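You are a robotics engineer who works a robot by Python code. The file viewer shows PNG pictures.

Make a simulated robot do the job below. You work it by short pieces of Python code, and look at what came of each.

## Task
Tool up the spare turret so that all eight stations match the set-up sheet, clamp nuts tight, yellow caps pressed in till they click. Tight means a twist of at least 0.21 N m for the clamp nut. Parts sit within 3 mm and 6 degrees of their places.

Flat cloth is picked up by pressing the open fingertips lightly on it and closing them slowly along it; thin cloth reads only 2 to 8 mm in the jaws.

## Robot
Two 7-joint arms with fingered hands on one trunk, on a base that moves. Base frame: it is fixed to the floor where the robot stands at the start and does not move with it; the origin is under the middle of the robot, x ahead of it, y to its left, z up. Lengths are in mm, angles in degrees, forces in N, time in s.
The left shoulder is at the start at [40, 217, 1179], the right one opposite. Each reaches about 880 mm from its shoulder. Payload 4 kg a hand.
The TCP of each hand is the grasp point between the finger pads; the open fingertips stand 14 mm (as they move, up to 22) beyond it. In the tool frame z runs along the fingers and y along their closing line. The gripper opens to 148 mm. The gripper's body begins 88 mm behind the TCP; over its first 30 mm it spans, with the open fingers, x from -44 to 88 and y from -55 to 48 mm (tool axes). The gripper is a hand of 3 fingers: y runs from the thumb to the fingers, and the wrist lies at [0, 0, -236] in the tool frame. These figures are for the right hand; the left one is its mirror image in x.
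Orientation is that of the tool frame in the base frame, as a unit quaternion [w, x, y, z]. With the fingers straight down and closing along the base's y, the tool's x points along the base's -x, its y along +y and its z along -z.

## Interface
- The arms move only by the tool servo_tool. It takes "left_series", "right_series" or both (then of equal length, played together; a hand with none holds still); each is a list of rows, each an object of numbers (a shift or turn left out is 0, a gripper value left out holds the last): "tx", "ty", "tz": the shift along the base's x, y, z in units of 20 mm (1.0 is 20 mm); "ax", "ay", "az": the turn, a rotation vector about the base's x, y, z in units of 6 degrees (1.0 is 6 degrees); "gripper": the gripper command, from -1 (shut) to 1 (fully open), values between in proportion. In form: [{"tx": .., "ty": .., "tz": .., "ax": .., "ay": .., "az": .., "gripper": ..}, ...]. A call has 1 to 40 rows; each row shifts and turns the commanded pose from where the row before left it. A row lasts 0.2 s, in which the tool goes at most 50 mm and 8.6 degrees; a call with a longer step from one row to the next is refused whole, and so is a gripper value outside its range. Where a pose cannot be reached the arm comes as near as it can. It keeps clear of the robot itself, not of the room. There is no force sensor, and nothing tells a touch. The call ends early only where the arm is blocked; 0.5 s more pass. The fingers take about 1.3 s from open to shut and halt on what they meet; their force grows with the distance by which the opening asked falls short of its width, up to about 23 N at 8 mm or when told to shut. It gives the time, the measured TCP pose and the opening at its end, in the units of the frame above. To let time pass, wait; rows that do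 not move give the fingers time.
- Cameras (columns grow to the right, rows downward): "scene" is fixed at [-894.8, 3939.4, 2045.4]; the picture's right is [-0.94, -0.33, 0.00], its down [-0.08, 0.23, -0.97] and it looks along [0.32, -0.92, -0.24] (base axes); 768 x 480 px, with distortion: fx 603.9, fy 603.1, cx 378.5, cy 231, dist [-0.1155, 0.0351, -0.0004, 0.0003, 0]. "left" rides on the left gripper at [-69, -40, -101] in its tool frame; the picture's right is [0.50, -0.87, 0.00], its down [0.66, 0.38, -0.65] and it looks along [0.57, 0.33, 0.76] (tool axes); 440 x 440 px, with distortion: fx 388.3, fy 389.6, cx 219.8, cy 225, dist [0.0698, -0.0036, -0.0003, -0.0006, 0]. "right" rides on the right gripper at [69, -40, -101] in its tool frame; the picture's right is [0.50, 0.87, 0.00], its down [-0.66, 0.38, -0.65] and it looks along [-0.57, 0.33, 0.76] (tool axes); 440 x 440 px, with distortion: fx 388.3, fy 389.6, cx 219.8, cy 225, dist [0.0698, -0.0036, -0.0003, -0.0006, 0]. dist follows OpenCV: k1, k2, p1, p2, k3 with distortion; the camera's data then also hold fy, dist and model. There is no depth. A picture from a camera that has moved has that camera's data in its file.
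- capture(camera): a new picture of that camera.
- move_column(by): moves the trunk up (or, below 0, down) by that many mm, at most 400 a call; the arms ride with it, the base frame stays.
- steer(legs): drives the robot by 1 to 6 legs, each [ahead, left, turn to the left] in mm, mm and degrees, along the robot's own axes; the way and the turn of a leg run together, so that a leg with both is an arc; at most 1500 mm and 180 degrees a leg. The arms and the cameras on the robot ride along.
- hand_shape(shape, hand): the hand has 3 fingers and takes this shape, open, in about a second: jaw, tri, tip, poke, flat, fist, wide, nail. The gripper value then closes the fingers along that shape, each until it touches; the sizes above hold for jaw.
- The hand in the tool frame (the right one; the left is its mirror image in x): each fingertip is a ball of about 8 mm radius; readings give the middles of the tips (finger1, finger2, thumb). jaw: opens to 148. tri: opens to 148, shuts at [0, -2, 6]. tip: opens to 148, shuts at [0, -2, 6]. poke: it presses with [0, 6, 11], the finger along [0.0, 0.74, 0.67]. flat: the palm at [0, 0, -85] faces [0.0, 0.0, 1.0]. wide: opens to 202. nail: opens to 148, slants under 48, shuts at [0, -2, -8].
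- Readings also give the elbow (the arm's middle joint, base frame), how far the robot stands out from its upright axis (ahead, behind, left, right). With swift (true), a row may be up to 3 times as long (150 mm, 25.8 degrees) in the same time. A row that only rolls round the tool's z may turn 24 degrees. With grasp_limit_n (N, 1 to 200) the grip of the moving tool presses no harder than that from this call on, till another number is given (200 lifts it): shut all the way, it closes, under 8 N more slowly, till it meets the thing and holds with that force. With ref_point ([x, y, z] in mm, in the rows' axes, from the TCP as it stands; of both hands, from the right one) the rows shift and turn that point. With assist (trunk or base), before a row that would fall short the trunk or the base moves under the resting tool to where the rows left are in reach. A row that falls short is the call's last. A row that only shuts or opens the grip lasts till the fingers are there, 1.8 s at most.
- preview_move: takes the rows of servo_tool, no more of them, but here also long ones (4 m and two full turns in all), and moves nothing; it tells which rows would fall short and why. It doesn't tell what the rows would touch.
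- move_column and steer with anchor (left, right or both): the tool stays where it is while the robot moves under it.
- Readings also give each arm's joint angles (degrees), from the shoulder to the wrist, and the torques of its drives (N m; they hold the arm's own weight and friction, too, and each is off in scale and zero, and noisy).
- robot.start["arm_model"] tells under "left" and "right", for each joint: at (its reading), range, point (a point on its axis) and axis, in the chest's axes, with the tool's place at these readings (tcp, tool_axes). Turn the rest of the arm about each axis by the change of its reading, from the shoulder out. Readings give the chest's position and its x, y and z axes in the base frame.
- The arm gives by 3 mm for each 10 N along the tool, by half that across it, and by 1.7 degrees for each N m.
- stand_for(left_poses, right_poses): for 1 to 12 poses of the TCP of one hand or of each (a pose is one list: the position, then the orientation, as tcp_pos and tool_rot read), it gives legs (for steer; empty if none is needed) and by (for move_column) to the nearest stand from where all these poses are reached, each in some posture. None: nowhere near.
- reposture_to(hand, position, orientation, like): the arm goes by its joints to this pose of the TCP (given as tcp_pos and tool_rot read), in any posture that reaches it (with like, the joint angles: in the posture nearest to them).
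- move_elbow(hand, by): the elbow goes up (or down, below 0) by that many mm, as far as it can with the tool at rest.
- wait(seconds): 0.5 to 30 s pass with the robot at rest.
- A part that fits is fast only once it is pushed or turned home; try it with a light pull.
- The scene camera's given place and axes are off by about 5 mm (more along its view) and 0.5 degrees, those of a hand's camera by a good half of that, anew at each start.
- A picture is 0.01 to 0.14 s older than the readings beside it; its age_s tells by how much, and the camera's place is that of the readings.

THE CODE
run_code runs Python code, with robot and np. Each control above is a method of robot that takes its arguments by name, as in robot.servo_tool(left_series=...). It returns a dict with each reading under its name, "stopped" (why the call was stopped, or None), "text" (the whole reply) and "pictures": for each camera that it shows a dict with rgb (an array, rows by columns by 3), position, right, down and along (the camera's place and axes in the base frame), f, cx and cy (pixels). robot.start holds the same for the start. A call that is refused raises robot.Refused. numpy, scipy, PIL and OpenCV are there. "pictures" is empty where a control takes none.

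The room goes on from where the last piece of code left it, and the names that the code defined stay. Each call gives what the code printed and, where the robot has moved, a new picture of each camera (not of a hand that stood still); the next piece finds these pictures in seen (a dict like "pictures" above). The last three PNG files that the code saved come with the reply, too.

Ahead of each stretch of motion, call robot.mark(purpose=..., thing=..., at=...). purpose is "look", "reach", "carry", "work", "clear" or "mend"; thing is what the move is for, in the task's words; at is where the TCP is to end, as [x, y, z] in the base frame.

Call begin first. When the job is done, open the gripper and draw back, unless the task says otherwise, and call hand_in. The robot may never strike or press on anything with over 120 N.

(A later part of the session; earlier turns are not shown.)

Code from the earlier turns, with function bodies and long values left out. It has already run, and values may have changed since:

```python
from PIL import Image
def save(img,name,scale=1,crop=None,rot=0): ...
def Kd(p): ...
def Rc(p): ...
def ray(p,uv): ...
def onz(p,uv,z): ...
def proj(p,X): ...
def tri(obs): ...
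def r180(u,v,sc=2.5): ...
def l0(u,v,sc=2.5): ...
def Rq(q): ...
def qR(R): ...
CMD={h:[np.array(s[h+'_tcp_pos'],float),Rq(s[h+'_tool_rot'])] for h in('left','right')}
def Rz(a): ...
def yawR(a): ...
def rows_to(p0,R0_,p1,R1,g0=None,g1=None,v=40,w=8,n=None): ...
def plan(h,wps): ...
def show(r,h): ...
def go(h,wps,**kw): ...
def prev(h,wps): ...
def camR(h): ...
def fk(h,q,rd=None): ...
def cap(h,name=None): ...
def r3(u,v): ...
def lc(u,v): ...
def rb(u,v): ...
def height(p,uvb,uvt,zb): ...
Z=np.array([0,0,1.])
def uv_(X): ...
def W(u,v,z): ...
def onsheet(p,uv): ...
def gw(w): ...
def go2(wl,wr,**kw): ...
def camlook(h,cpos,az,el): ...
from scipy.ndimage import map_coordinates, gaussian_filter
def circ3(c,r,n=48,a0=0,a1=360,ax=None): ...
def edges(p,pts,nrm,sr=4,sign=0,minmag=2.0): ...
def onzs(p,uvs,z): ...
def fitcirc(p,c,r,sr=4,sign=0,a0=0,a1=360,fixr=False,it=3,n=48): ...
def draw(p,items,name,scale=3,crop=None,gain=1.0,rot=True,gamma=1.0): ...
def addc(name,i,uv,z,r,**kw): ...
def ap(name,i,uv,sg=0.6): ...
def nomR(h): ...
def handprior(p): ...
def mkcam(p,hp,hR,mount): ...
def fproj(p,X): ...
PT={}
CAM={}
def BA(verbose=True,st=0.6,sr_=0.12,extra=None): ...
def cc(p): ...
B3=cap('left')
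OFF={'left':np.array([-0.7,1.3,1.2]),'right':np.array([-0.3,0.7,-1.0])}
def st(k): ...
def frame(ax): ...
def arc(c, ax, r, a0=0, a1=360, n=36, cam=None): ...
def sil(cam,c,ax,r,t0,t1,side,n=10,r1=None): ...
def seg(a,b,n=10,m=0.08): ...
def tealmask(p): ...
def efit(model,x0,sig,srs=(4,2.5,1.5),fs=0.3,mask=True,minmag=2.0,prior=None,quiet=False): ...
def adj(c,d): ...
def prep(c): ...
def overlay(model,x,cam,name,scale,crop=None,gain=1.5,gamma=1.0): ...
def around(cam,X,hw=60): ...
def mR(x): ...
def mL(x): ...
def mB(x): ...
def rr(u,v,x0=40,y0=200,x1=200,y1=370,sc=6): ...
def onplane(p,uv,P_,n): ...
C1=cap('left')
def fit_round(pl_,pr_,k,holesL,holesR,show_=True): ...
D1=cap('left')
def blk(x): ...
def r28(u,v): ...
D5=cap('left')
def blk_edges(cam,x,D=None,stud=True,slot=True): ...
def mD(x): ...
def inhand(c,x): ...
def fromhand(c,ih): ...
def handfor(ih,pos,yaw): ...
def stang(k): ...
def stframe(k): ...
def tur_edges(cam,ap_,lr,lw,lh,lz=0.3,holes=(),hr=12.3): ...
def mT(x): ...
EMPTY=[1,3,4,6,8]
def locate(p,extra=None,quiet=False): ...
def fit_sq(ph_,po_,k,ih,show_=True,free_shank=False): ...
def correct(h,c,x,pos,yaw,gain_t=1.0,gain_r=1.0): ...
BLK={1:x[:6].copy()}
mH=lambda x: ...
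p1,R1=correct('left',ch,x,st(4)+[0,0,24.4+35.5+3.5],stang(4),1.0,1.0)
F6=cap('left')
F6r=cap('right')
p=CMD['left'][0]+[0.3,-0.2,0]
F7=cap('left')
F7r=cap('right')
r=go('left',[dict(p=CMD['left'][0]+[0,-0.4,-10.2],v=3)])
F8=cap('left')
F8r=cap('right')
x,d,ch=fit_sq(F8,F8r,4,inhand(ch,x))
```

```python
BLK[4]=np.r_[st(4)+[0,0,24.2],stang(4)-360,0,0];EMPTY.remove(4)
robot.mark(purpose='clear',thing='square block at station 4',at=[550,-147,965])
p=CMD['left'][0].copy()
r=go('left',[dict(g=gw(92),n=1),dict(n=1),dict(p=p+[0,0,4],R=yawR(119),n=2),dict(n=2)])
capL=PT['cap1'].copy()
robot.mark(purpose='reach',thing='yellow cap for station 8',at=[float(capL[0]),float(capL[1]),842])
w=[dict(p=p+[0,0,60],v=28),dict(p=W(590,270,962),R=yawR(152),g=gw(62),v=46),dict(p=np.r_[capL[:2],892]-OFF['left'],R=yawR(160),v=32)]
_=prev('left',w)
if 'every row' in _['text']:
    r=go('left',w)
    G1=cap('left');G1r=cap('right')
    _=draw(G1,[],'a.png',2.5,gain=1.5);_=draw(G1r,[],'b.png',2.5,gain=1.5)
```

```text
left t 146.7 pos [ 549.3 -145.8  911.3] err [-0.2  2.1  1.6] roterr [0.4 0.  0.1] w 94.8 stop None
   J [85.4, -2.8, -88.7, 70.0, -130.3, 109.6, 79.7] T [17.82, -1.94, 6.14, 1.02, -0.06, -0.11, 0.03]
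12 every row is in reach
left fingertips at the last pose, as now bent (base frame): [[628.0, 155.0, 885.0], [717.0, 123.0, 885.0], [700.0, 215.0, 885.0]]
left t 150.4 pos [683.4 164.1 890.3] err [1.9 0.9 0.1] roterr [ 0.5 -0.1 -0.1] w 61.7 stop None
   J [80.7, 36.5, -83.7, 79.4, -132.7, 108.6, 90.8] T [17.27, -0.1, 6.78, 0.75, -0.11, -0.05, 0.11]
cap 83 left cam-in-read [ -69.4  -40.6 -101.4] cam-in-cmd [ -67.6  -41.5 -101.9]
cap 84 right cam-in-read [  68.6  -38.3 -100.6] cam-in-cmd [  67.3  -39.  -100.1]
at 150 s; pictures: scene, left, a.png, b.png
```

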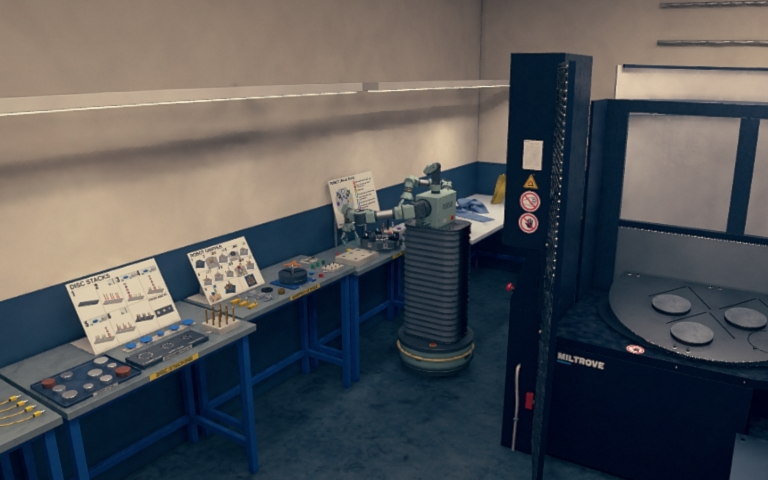

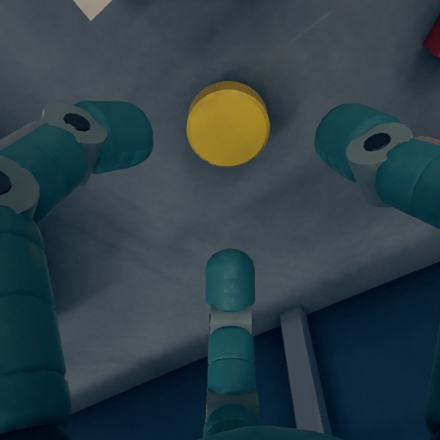

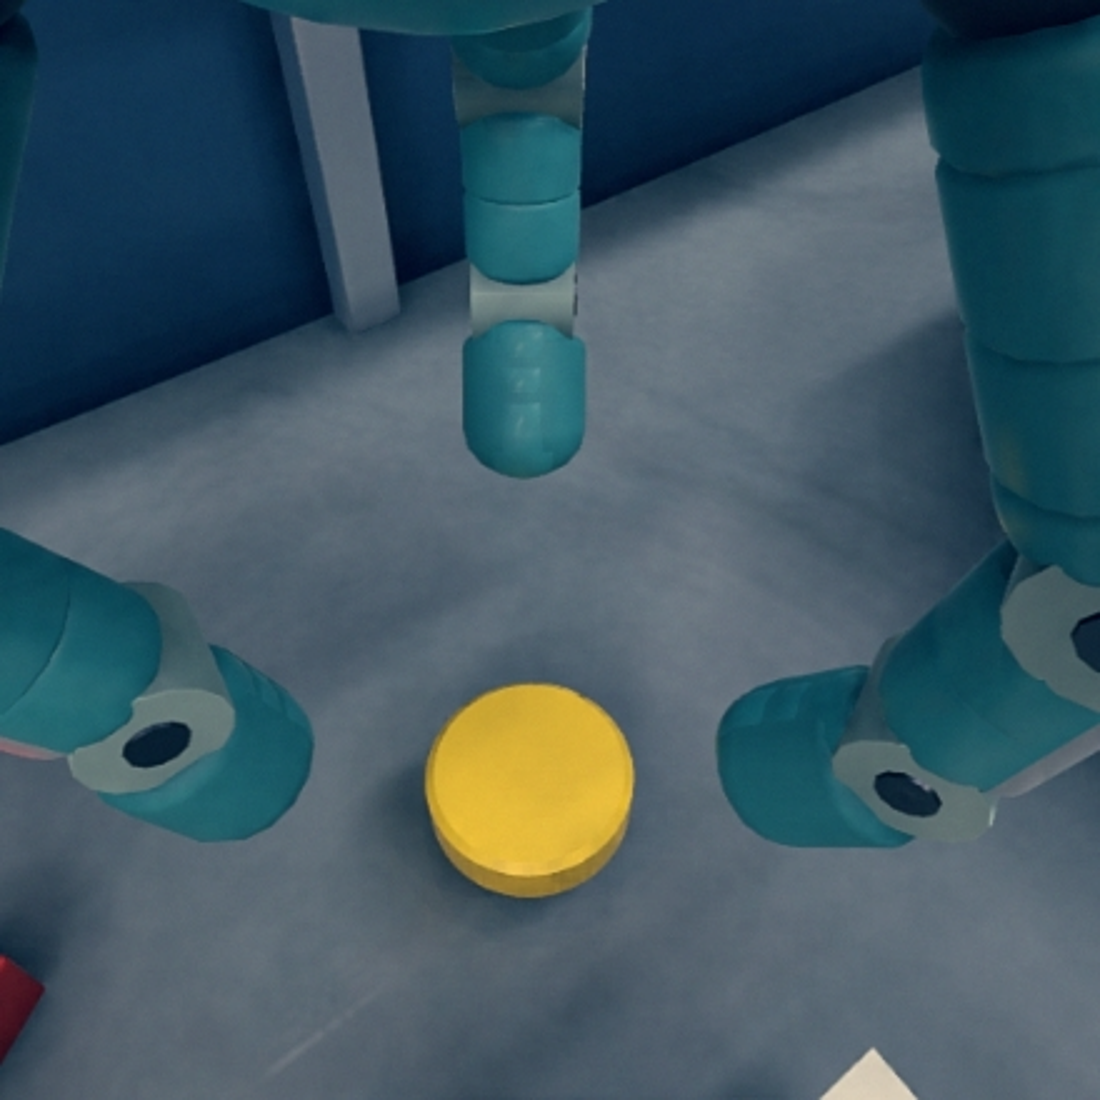

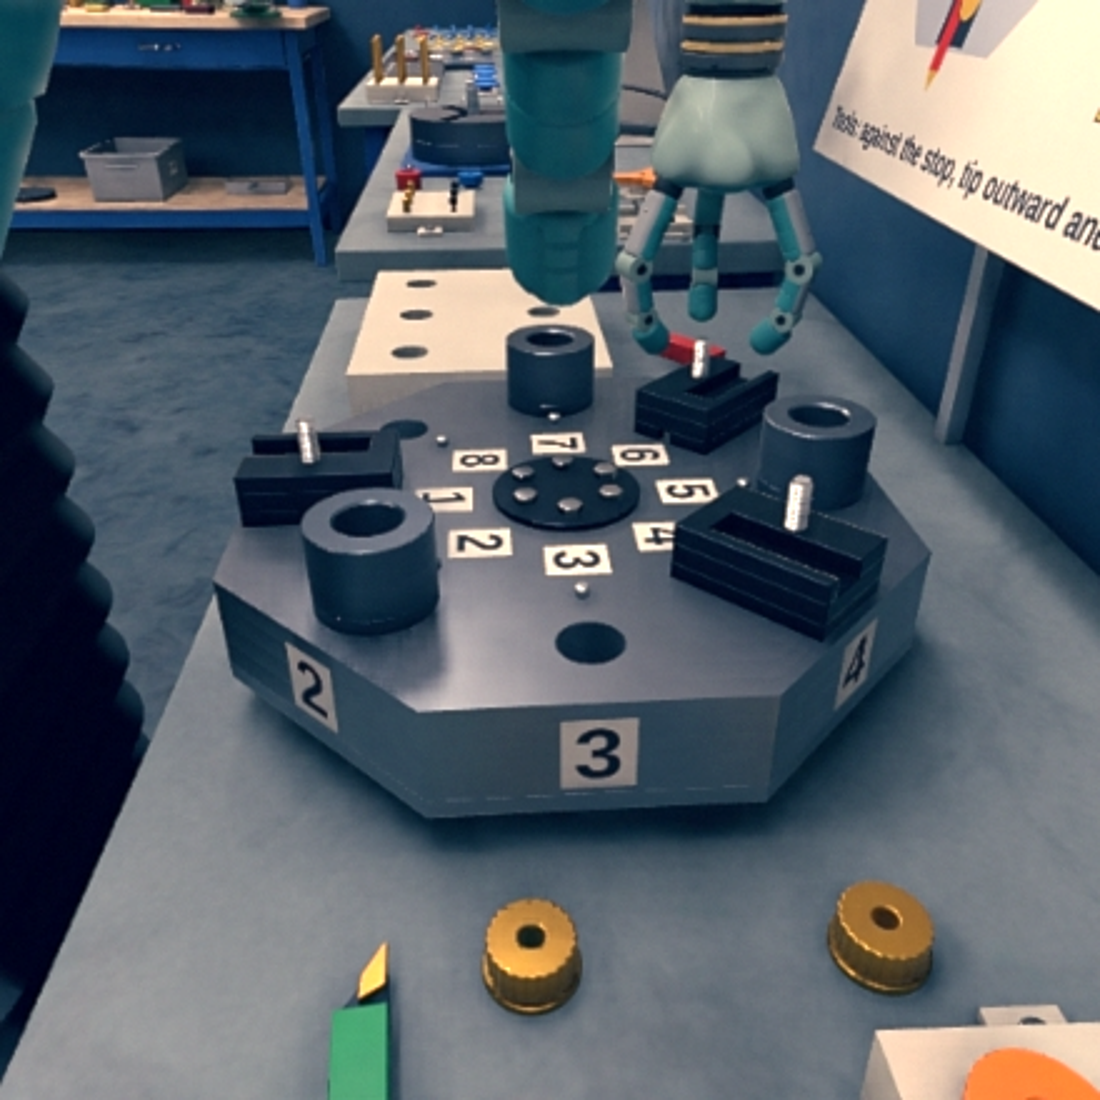

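```python
cams=[prep(cc(p_)) for p_ in (G1,D1,B3,C1,D5)]+[prep(CAM[5]),prep(CAM[7])]
def mC(x):
    t=x[:3];R_,hh,rp,hp_=x[3:7];out=[]
    for j,c0 in enumerate(cams):
        c=adj(c0,np.r_[x[7+3*j:10+3*j],0,0,0])
        out+=[(c,arc(t-[0,0,.7],Z,R_-.3,100,260,14,cam=c)),(c,arc(t-[0,0,hh],Z,R_,-60,60,14,cam=c))]
        if j in(1,2,3,4): out+=[(c,arc(t-[0,0,hh+hp_],Z,rp,-40,40,8,cam=c))]
    return out
x,sd=efit(mC,np.r_[capL,18,10,11,12,np.zeros(21)],[3,3,3,1,2,2,3]+[.7]*21,srs=(6,3,1.5));print(x[:7].round(2).tolist(),sd[:7].round(2).tolist(),x[7:].round(1).tolist())
print('cap - hand',x[:3]-x[7:10]-cams[0]['hp'])
ims=[overlay(mC,x,cams[j],None,8,around(cams[j],x[:3]-[0,0,8],36)) for j in (1,2,3,4)]
Image.fromarray(np.vstack([np.hstack(ims[:2]),np.hstack(ims[2:])])).save('a.png')
xc=x.copy()
```

```text
fit n/med [(14, 0.02, 0.52), (14, -0.01, 0.08), (14, -0.03, 0.15), (14, 0.09, 0.09), (8, -0.27, 0.27), (13, 0.03, 0.06), (12, -0.09, 0.23), (6, 0.38, 0.38), (14, -0.03, 0.14), (13, -0.03, 0.12), (8, 0.08, 0.08), (14, -0.08, 0.11), (14, 0.03, 0.1), (8, -0.04, 0.09), (14, -0.01, 0.18), (14, 0.04, 0.11), (14, -0.01, 0.14), (14, -0.02, 0.06)]
[681.76, 164.76, 840.36, 17.97, 10.33, 16.48, 1.37] [0.47, 0.5, 0.72, 0.1, 0.23, 0.63, 0.61] [-0.1, 0.4, -0.2, 0.7, 0.3, 0.2, -0.6, 0.1, -0.6, -0.9, -0.6, -0.0, 0.2, -0.1, 0.3, 0.6, -0.1, 0.1, 0.2, 0.0, 0.1]
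cap - hand [ -1.3  -0.  -49.9]
at 150 s; pictures: a.png
```

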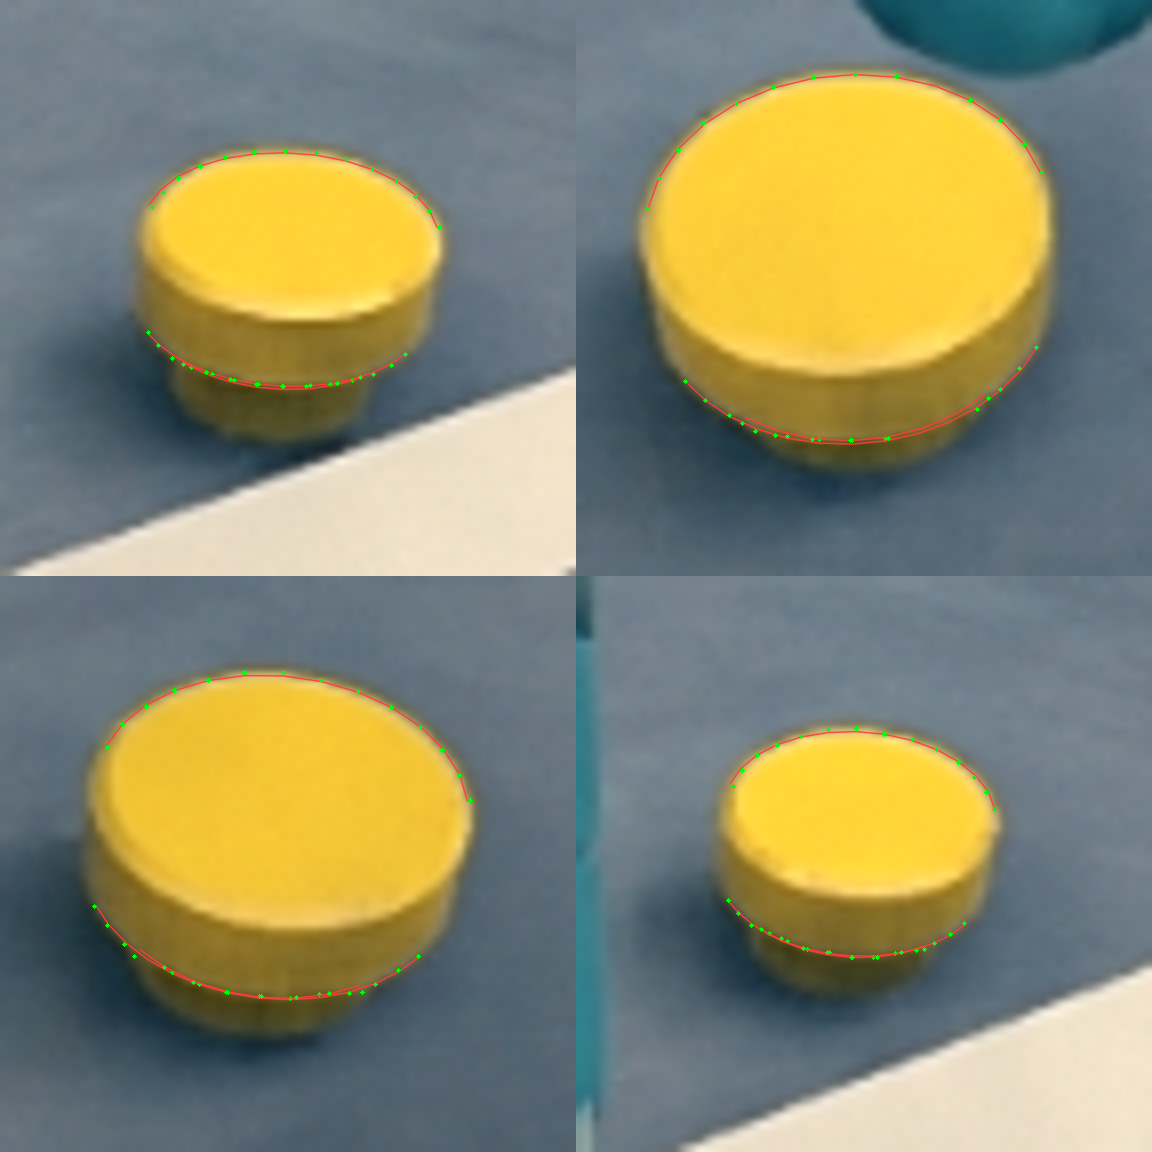

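```python
p=CMD['left'][0]+[-1.3,0,0];p[2]=CMD['left'][0][2]-47.5
r=go('left',[dict(p=p,v=16)])
r=go('left',[dict(g=-1)]);print(r['left_fingertips'])
G2=cap('left')
robot.mark(purpose='carry',thing='yellow cap to station 8',at=[455,52,908])
r=go('left',[dict(p=p+[0,0,25],v=8.5)]);print(r['left_fingertips'])
G3=cap('left')
_=draw(G2,[],'a.png',2.5,gain=1.5);_=draw(G3,[],'b.png',2.5,gain=1.5)
```

```text
left t 151.5 pos [680.7 163.8 843.6] err [0.5 0.6 0.9] roterr [ 0.4  0.1 -0. ] w 61.7 stop None
   J [75.6, 35.5, -83.3, 77.5, -133.9, 103.7, 92.4] T [16.87, 0.86, 6.55, 1.83, -0.06, -0.16, 0.07]
left t 153.6 pos [680.3 163.7 843.2] err [0.1 0.5 0.5] roterr [ 0.5  0.  -0. ] w 32.8 stop None
   J [75.5, 35.5, -83.3, 77.6, -133.9, 103.6, 92.5] T [17.35, 0.27, 6.93, 1.63, -0.01, -0.05, 0.03]
[[-17.6, 10.9, 4.9], [22.1, 11.7, 4.9], [0.0, -22.4, 5.2]]
cap 85 left cam-in-read [ -68.   -38.5 -100.8] cam-in-cmd [ -67.6  -38.3 -101.8]
left t 154.7 pos [681.2 163.8 868.1] err [1.  0.6 0.4] roterr [ 0.3 -0.1 -0. ] w 32.9 stop None
   J [78.2, 36.3, -83.6, 79.0, -133.3, 106.2, 91.9] T [17.54, -0.44, 6.13, 1.19, 0.06, 0.06, 0.03]
[[-17.6, 10.9, 4.9], [22.1, 11.7, 4.9], [0.0, -22.4, 5.2]]
cap 86 left cam-in-read [ -68.5  -40.1 -102.1] cam-in-cmd [ -67.6  -40.4 -102.8]
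at 155 s; pictures: scene, left, a.png, b.png
```

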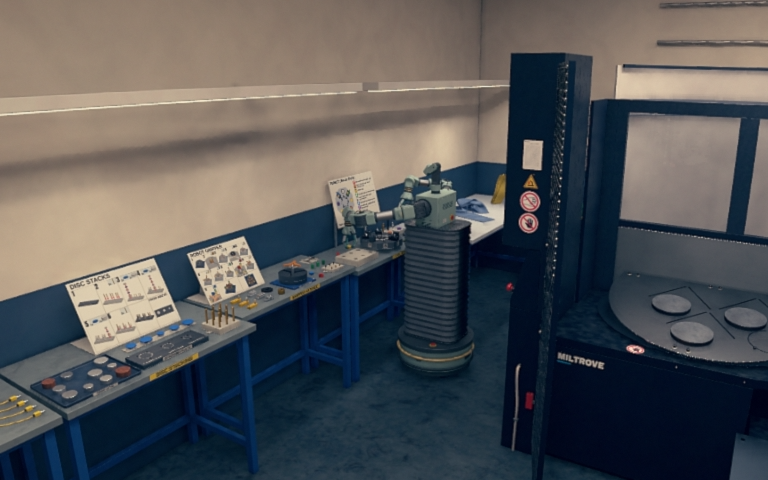

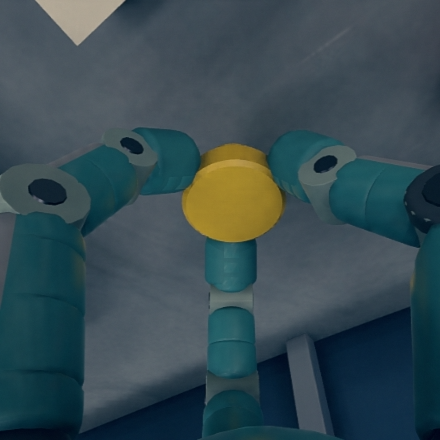

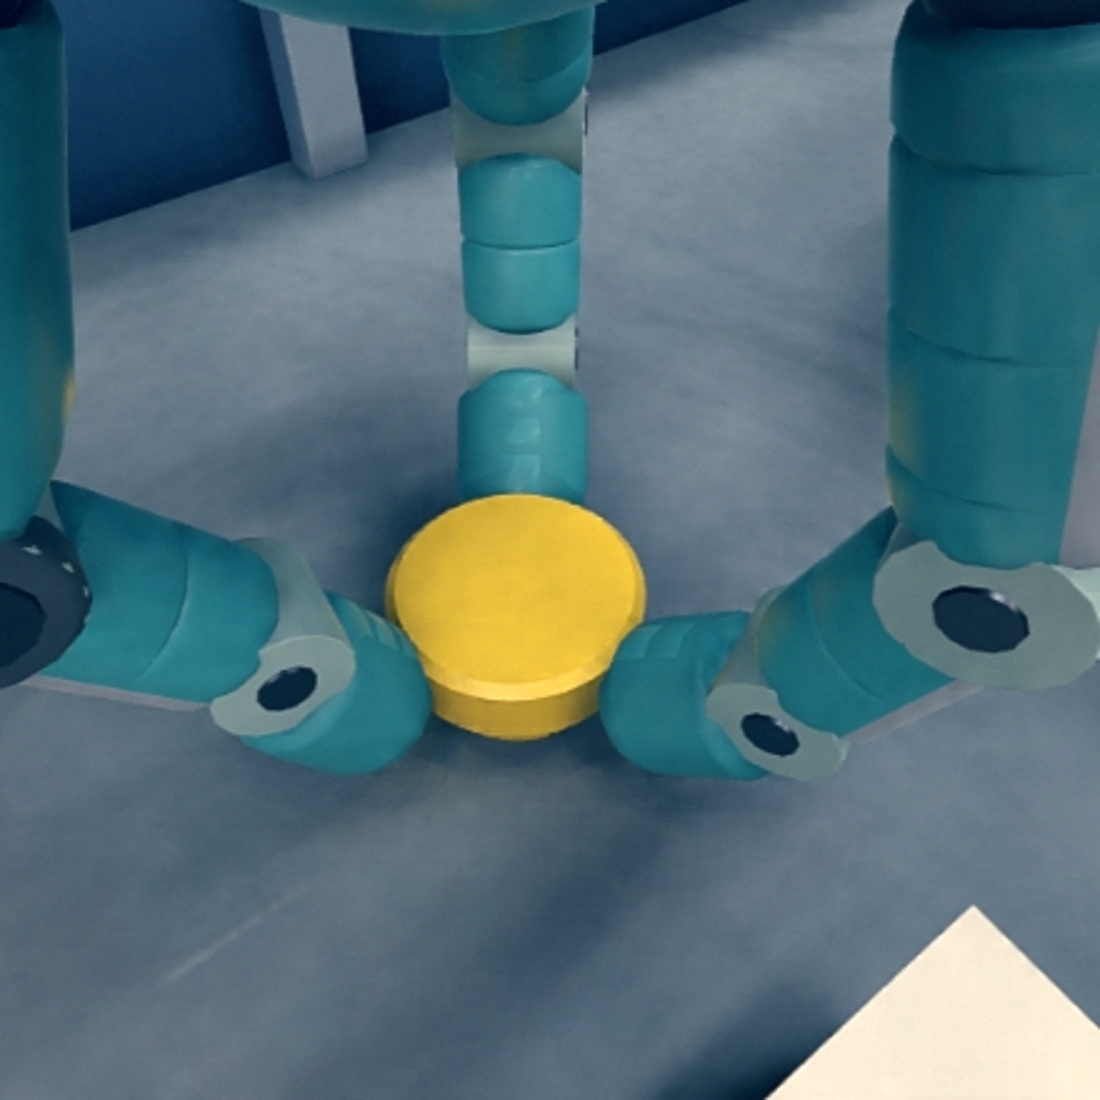

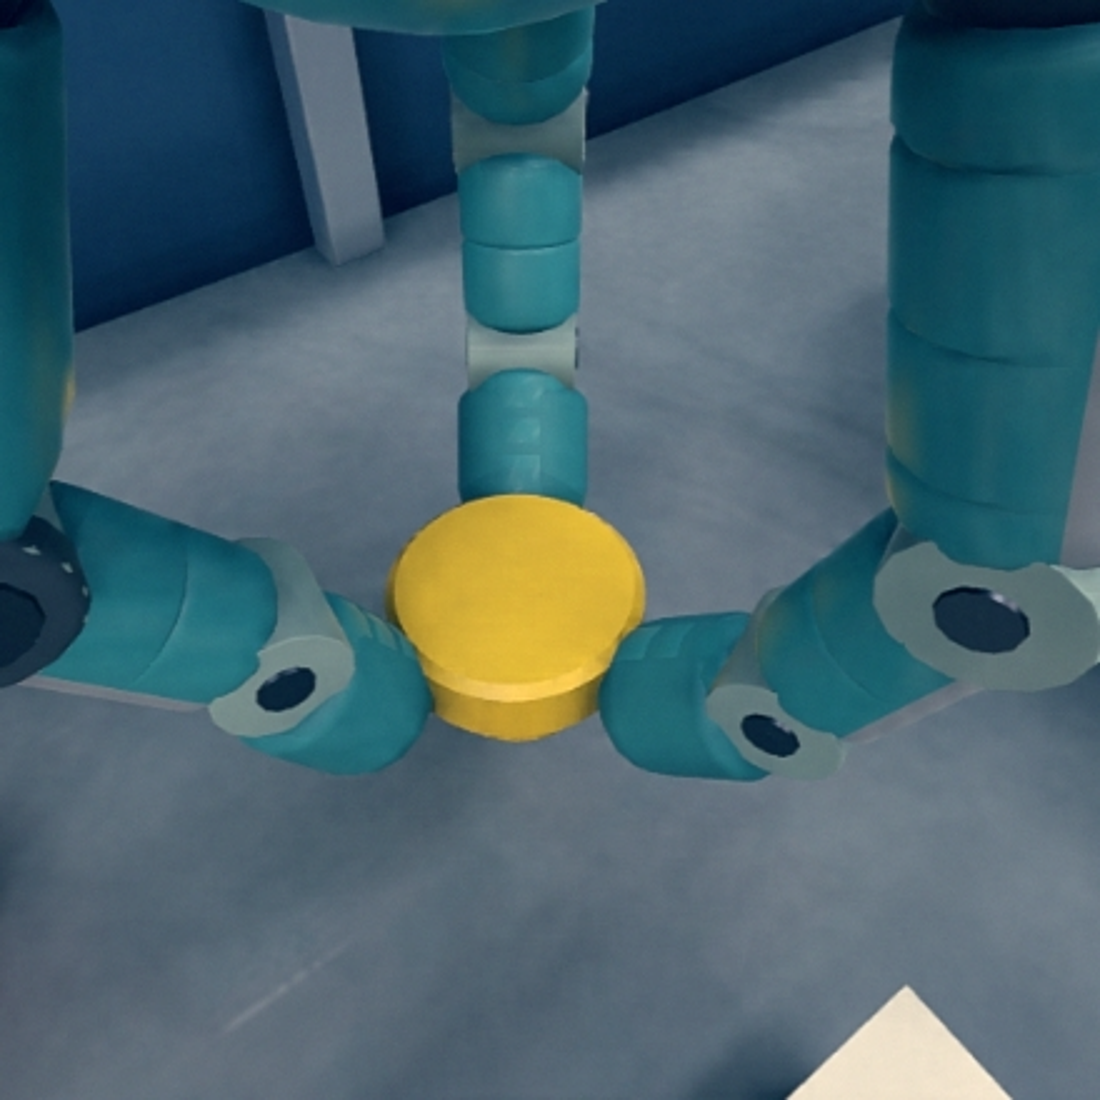

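```python
OFF['left']=np.array([-0.8,2.0,1.6])
tg=st(8)+[-1.5,0,34]-OFF['left']
r=go('left',[dict(p=W(595,300,935),v=38),dict(p=W(520,245,962),v=40),dict(p=tg+[4,6,34],v=42),dict(p=tg,v=12)]);print(r['left_fingertips'])
G4=cap('left');G4r=cap('right')
def axof(x): a=np.array([x[0]/57.3,x[1]/57.3,1]);return a/np.linalg.norm(a)
def fit_cap(ph_,po_,k,t0=None,show_=True,plug=True):
    ch=locate(ph_);co=locate(po_) if po_ is not None else None
    def m(x):
        t=x[:3];ax=axof(x[3:5]);out=[(ch,arc(t-ax*.7,ax,17.75,95,265,24,cam=ch)),(ch,arc(t-ax*10.3,ax,18,-40,40,16,cam=ch)),(ch,arc(t,ax,16.6,-80,80,16,cam=ch))]
        if co is not None:
            out+=[(co,arc(t-ax*.7,ax,17.75,100,260,16,cam=co)),(co,arc(t-ax*10.3,ax,18,-70,70,16,cam=co))]
            if plug: out+=[(co,sil(co,t,ax,12.2,-20,-14,1,4)),(co,sil(co,t,ax,12.2,-20,-14,-1,4))]
        return out
    x,sd=efit(m,np.r_[ch['hp']+[1,0,-2.7] if t0 is None else t0,0,0],[3,3,2,2,2],srs=(5,2.5,1.5))
    tip=x[:3]-axof(x[3:5])*22
    print('cap',x.round(2).tolist(),sd.round(2).tolist(),'tip-hole',tip-st(k),'top-hole',x[:3]-st(k),'top-hand',x[:3]-ch['hp'])
    if show_:
        overlay(m,x,ch,'a.png',4,around(ch,x[:3]-[0,0,8],120))
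        if co is not None: overlay(m,x,co,'b.png',10,around(co,x[:3]-[0,0,12],45))
    return x,tip-st(k),ch
x,d,ch=fit_cap(G4,G4r,8)
```

```text
left t 157.8 pos [456.   49.5 921.5] err [ 1.3 -0.6  0.7] roterr [ 0.2  0.1 -0.1] w 32.0 stop None
   J [78.2, 27.4, -80.6, 123.9, -139.4, 123.1, 135.5] T [14.46, -0.07, 5.97, 1.84, 0.08, -0.06, -0.02]
[[-19.4, 10.7, 6.2], [20.6, 12.7, 4.8], [0.0, -22.4, 5.2]]
cap 87 left cam-in-read [ -70.9  -39.6 -101.4] cam-in-cmd [ -69.1  -39.3 -102.4]
cap 88 right cam-in-read [  68.4  -38.2 -100.8] cam-in-cmd [  67.7  -39.2 -100.1]
locate left [-0.9, 1.86, 0.56, -0.1, 0.06, 0.04] sd [0.07, 0.07, 0.13] n 162 hand-cmd [-0.6  1.4  1.5]
locate right [-0.81, -0.67, -0.6, -0.11, 0.07, 0.05] sd [0.25, 0.2, 0.31] n 258 hand-cmd [-0.1  0.1 -1.3]
  fit n/med [(19, 0.17, 0.27), (2, -0.52, 0.52), (7, 0.1, 0.11), (7, -0.05, 0.08), (3, 0.76, 0.76), 0, (3, 0.16, 0.16)]
cap [454.2, 50.87, 920.82, -2.57, 3.41] [0.12, 0.14, 0.18, 0.55, 0.53] tip-hole [-0.2 -2.5 10.5] top-hole [-1.2 -1.2 32.5] top-hand [ 0.1 -0.7 -1.4]
at 158 s; pictures: scene, left, a.png, b.png
```

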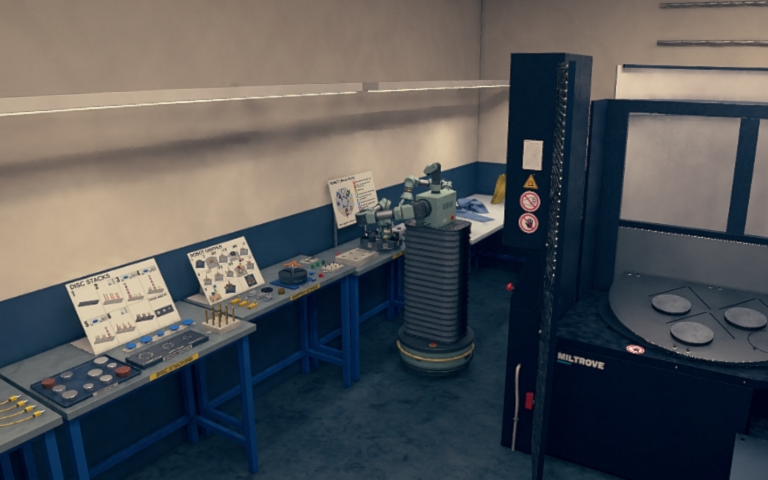

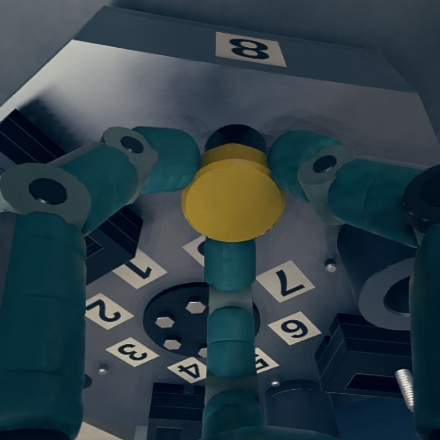

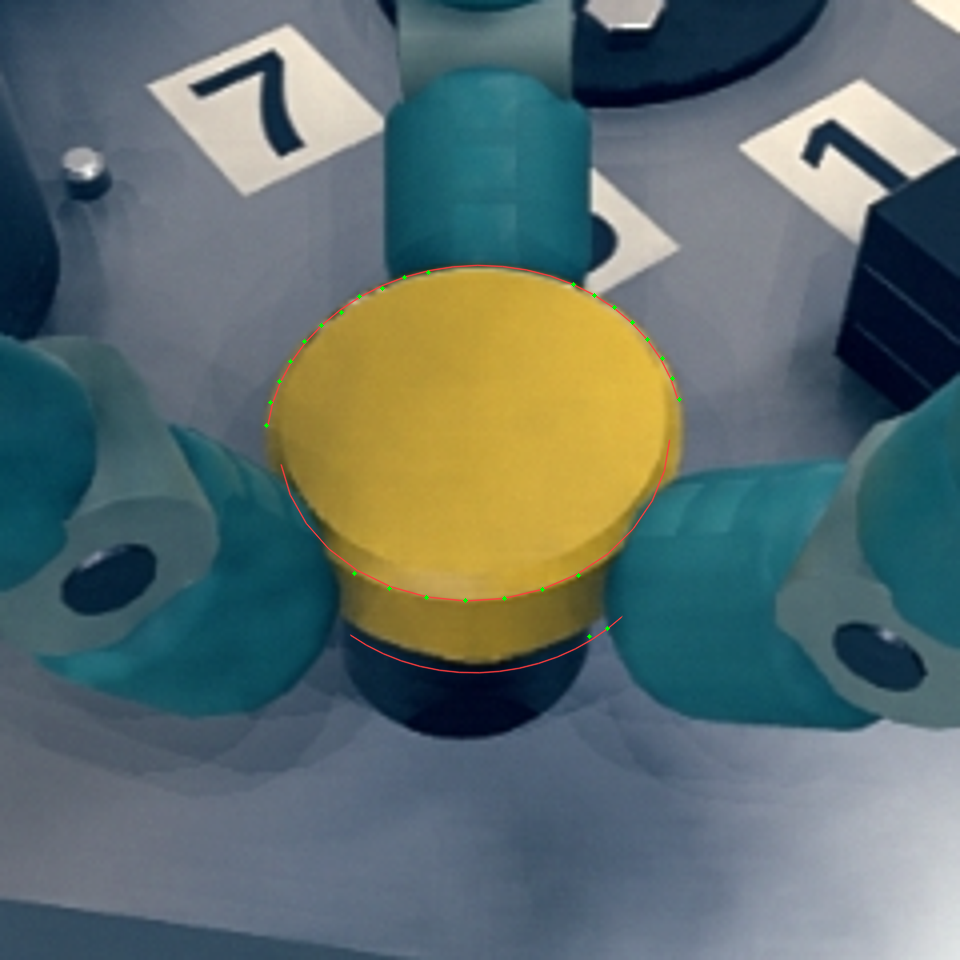

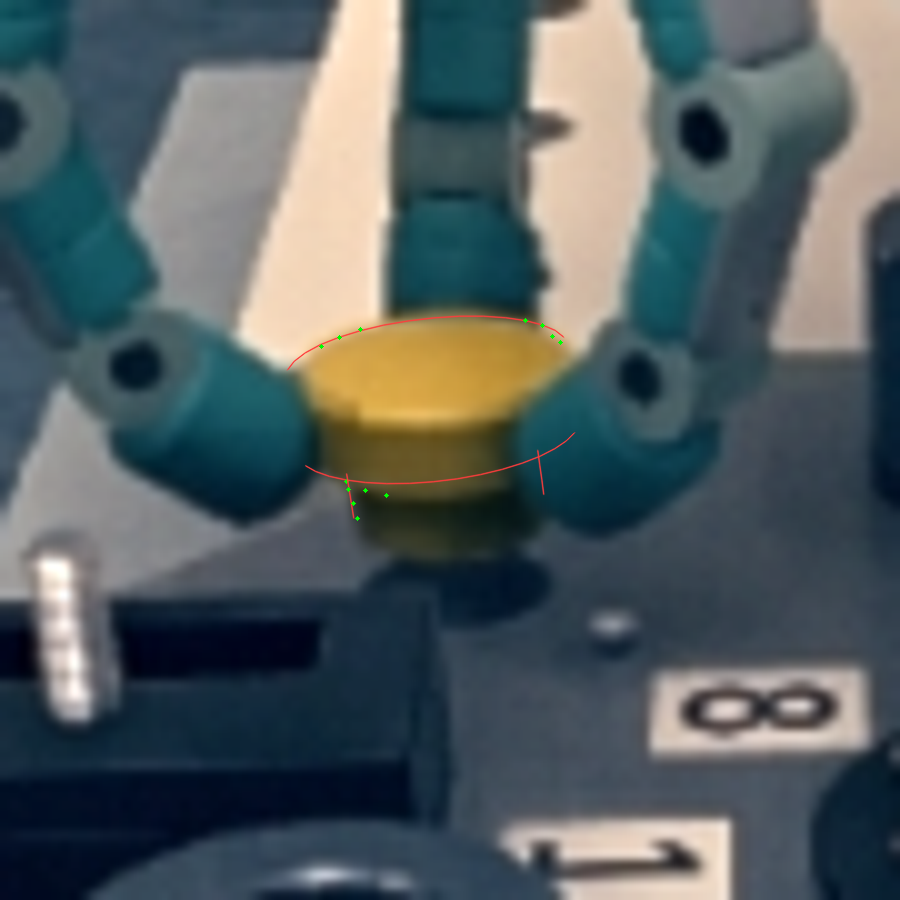

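```python
def chroma(c,wts):
    q=dict(c); im=c['rgb'].astype(float)+4
    ch_=(im@np.array(wts,float))/im.sum(2)*200
    ch_=gaussian_filter(ch_,0.6); q['f32']=np.dstack([ch_]*3); q['teal']=np.zeros(im.shape[:2],bool); return q
def fit_cap(ph_,po_,k,t0=None,show_=True,plug=True):
    ch=locate(ph_);co=locate(po_) if po_ is not None else None
    def m(x):
        t=x[:3];ax=axof(x[3:5]);out=[(ch,arc(t,ax,16.5,130,230,16,cam=ch)),(ch,arc(t-ax*1.5,ax,18,85,115,6,cam=ch)),(ch,arc(t-ax*1.5,ax,18,245,275,6,cam=ch)),(ch,arc(t-ax*10,ax,18,-35,35,16,cam=ch)),(ch,arc(t-ax*1.5,ax,18,-35,35,8,cam=ch))]
        if co is not None:
            out+=[(co,arc(t,ax,16.5,120,240,16,cam=co)),(co,arc(t-ax*10,ax,18,-35,35,10,cam=co))]
            if plug: out+=[(co,sil(co,t,ax,12.2,-20,-15,1,4)),(co,sil(co,t,ax,12.2,-20,-15,-1,4))]
        return out
    x,sd=efit(m,np.r_[ch['hp']+[1,0,-2.7] if t0 is None else t0,0,0],[3,3,2,.7,.7],srs=(3.5,2,1.5),mask=False)
    tip=x[:3]-axof(x[3:5])*22
    print('cap',x.round(2).tolist(),sd.round(2).tolist(),'tip-hole',tip-st(k),'top-hole',x[:3]-st(k),'top-hand',x[:3]-ch['hp'])
    if show_:
        overlay(m,x,ch,'a.png',4,around(ch,x[:3]-[0,0,8],120))
        if co is not None: overlay(m,x,co,'b.png',10,around(co,x[:3]-[0,0,12],45))
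    return x,tip-st(k),ch
x,d,ch=fit_cap(G4,G4r,8,t0=np.array([454.9,51,919.8]))
f=fitcirc(ch,st(8),12.4,a0=60,a1=200,fixr=True);print(f['c']-st(8))
```

```text
locate left [-0.9, 1.86, 0.56, -0.1, 0.06, 0.04] sd [0.07, 0.07, 0.13] n 162 hand-cmd [-0.6  1.4  1.5]
locate right [-0.81, -0.67, -0.6, -0.11, 0.07, 0.05] sd [0.25, 0.2, 0.31] n 258 hand-cmd [-0.1  0.1 -1.3]
  fit n/med [(16, 0.19, 0.19), (6, -0.06, 0.06), (6, -0.11, 0.11), (10, 1.08, 1.08), (8, -0.06, 0.11), (15, 0.07, 0.14), (10, 0.7, 0.7), 0, (4, -0.36, 0.36)]
cap [455.45, 49.49, 920.47, -0.28, 0.12] [0.08, 0.09, 0.12, 0.33, 0.32] tip-hole [ 0.2 -2.7 10.1] top-hole [ 0.1 -2.6 32.1] top-hand [ 1.4 -2.1 -1.7]
[-0.1  0.3  0. ]
at 158 s; pictures: a.png, b.png
```

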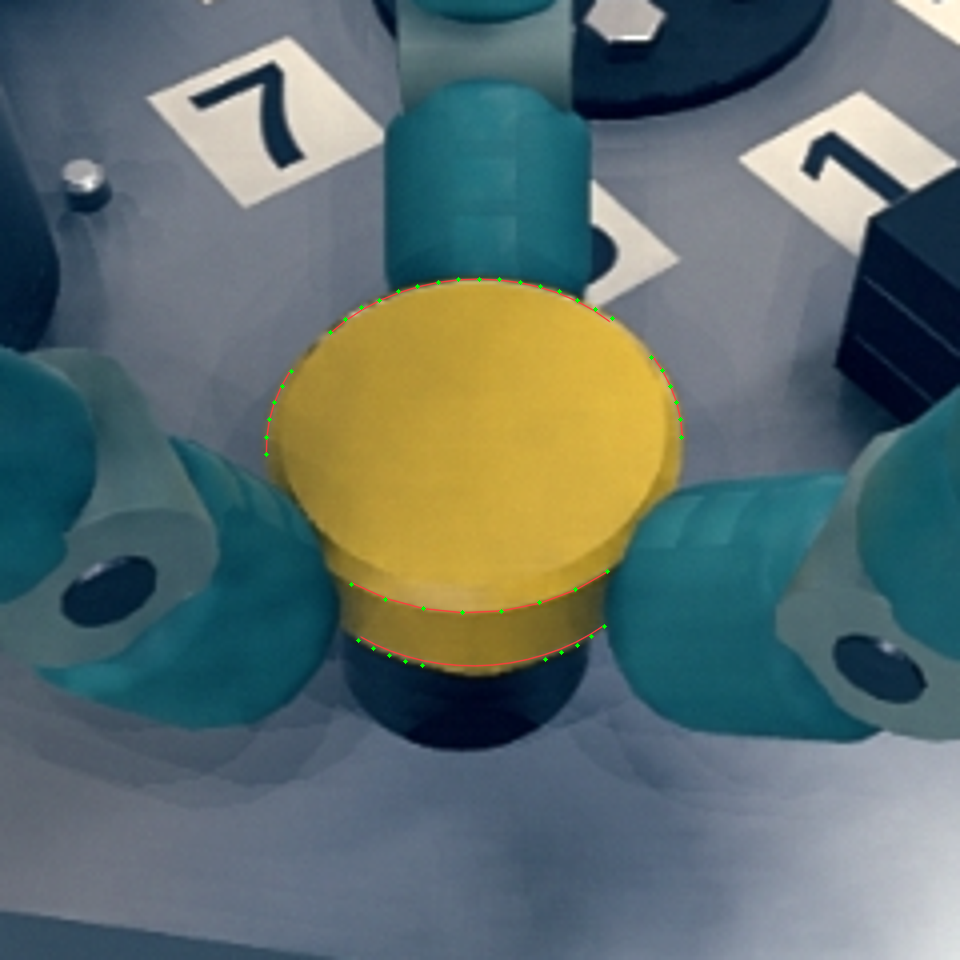

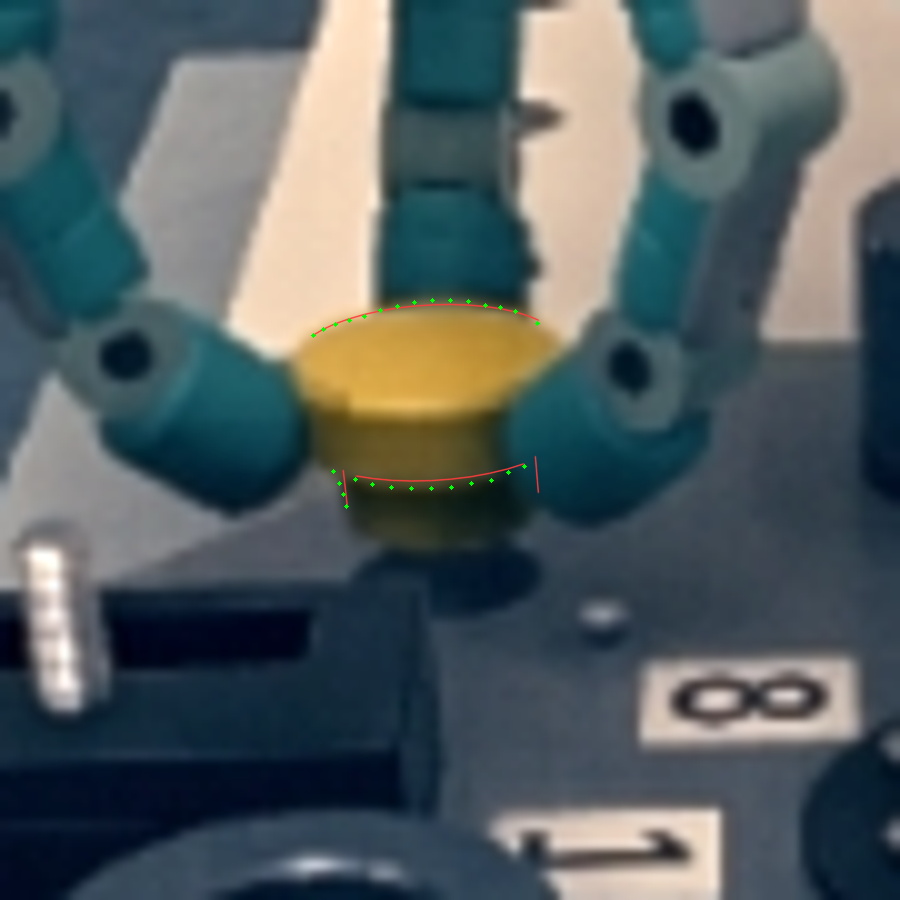

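```python
r=go('left',[dict(p=CMD['left'][0]+[-0.1,2.5,-8],n=2)])
G5=cap('left');G5r=cap('right')
x,d,ch=fit_cap(G5,G5r,8,t0=x[:3]+[-0.1,2.5,-8])
```

```text
left t 158.7 pos [455.4  54.3 912.1] err [ 0.8  1.7 -0.7] roterr [ 0.2  0.1 -0.1] w 32.0 stop None
   J [77.3, 28.1, -81.2, 124.2, -140.2, 122.4, 135.5] T [14.46, 0.02, 6.08, 1.75, -0.07, -0.12, 0.1]
cap 89 left cam-in-read [ -70.5  -39.  -102.4] cam-in-cmd [ -69.9  -40.6 -102. ]
cap 90 right cam-in-read [  68.8  -37.7 -100.8] cam-in-cmd [  67.6  -39.2 -100.1]
locate left [-0.44, 0.75, 1.04, -0.15, -0.01, -0.03] sd [0.08, 0.08, 0.13] n 154 hand-cmd [-0.4  2.3  1. ]
locate right [-0.75, -0.72, -0.52, -0.1, 0.06, -0.06] sd [0.26, 0.2, 0.31] n 252 hand-cmd [ 0.   0.1 -1.1]
  fit n/med [(16, 0.15, 0.15), (6, 0.04, 0.05), (6, -0.04, 0.14), (12, 0.95, 0.95), (8, -0.06, 0.1), (12, 0.07, 0.1), (10, 0.53, 0.53), 0, (3, 0.14, 0.14)]
cap [455.53, 52.91, 912.15, -0.21, 0.12] [0.08, 0.09, 0.12, 0.33, 0.31] tip-hole [0.2 0.8 1.8] top-hole [ 0.1  0.8 23.8] top-hand [ 1.3 -2.  -1.6]
at 159 s; pictures: scene, left, a.png, b.png
```

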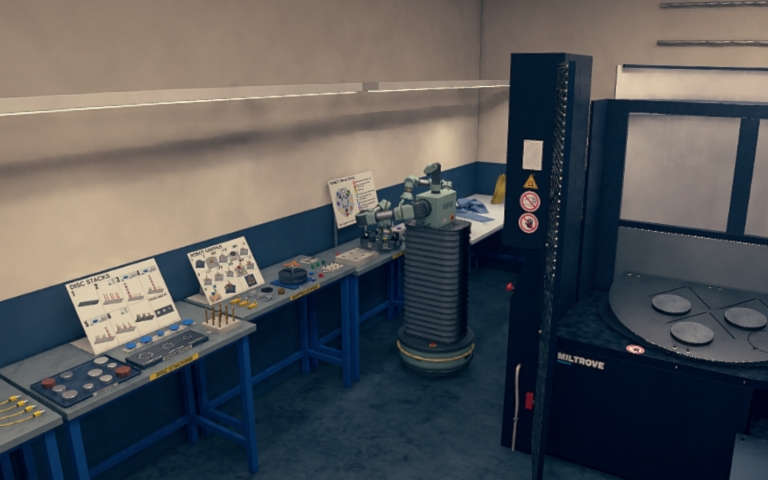

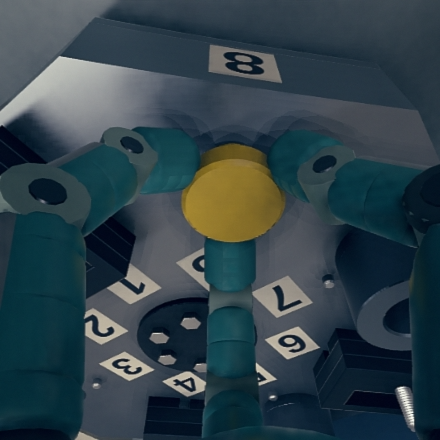

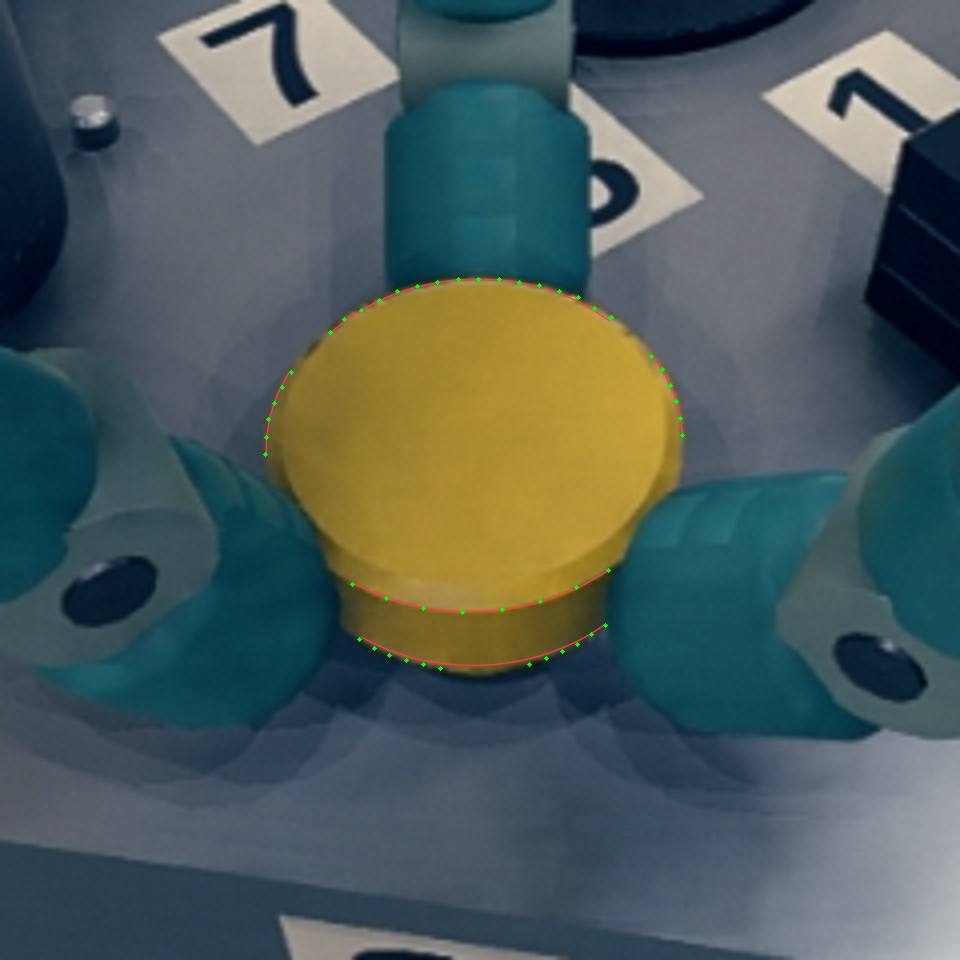

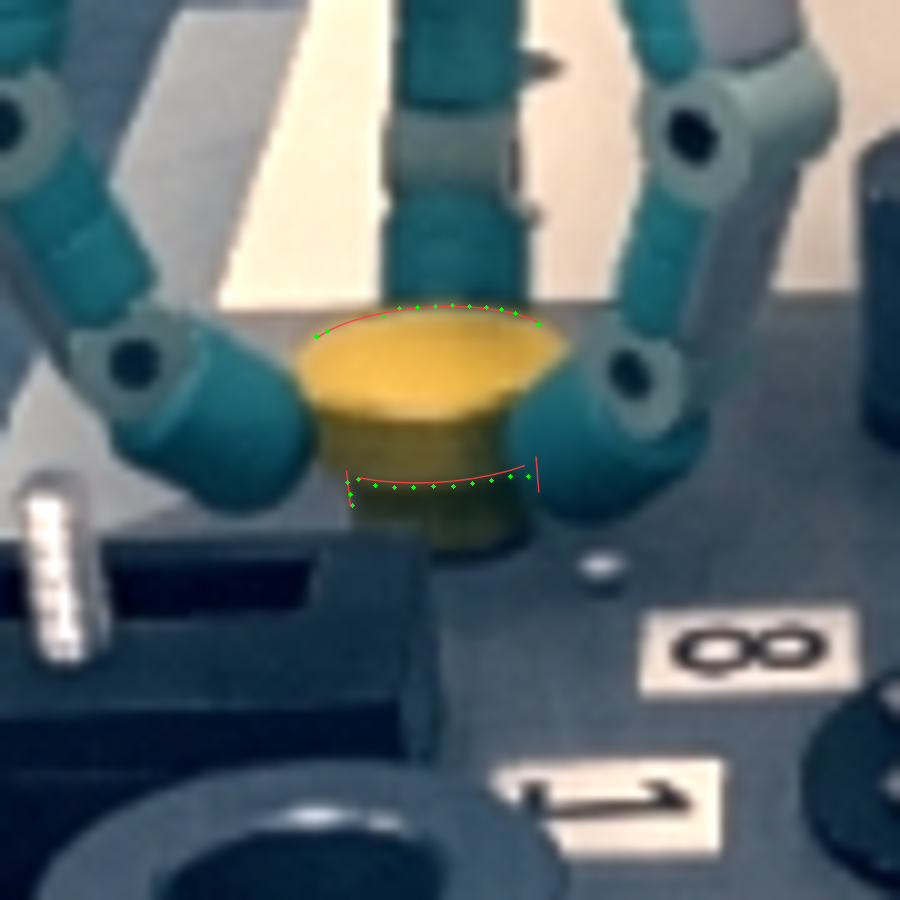

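```python
off=x[:3]-ch['hp'];dR=Rz(22)
p=CMD['left'][0]+(off-dR.apply(off))+[-0.1,-0.7,0]
r=go('left',[dict(p=p,R=dR*CMD['left'][1],n=3),dict(n=1),dict(p=p+[0,0,-7],v=2.4)]);print(r['left_fingertips'])
G6=cap('left');G6r=cap('right')
x,d,ch=fit_cap(G6,G6r,8,t0=st(8)+[0,0,17],plug=False)
```

```text
left t 160.6 pos [456.1  52.1 905.8] err [2.3 0.8 0. ] roterr [-0.   0.2 -0.1] w 32.5 stop None
   J [73.5, 27.5, -78.0, 123.9, -145.0, 126.9, 153.9] T [13.22, -0.1, 5.99, 1.82, -0.14, -0.3, 0.08]
[[-18.2, 11.0, 5.6], [20.6, 12.7, 4.8], [0.0, -22.4, 5.2]]
cap 91 left cam-in-read [ -69.8  -40.1 -101.8] cam-in-cmd [ -67.   -40.9 -102.1]
cap 92 right cam-in-read [  68.4  -38.2 -100.9] cam-in-cmd [  67.7  -39.4 -100. ]
locate left [0.12, -0.51, -0.85, -0.15, 0.05, -0.06] sd [0.1, 0.08, 0.16] n 74 hand-cmd [ 1.9  0.4 -0.5]
locate right [-0.76, -0.77, -0.58, -0.11, 0.08, 0.06] sd [0.26, 0.2, 0.3] n 248 hand-cmd [ 0.1 -0.1 -1.4]
  fit n/med [(2, 1.21, 1.21), (5, -0.28, 0.33), (6, -0.07, 0.12), 0, 0, (16, 0.2, 0.27), (10, 0.13, 0.2)]
cap [455.87, 50.96, 905.47, 0.37, -0.56] [0.26, 0.15, 0.15, 0.63, 0.5] tip-hole [ 0.3 -0.9 -4.9] top-hole [ 0.5 -1.1 17.1] top-hand [ 0.1 -0.7  0.2]
at 161 s; pictures: scene, left, a.png, b.png
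```

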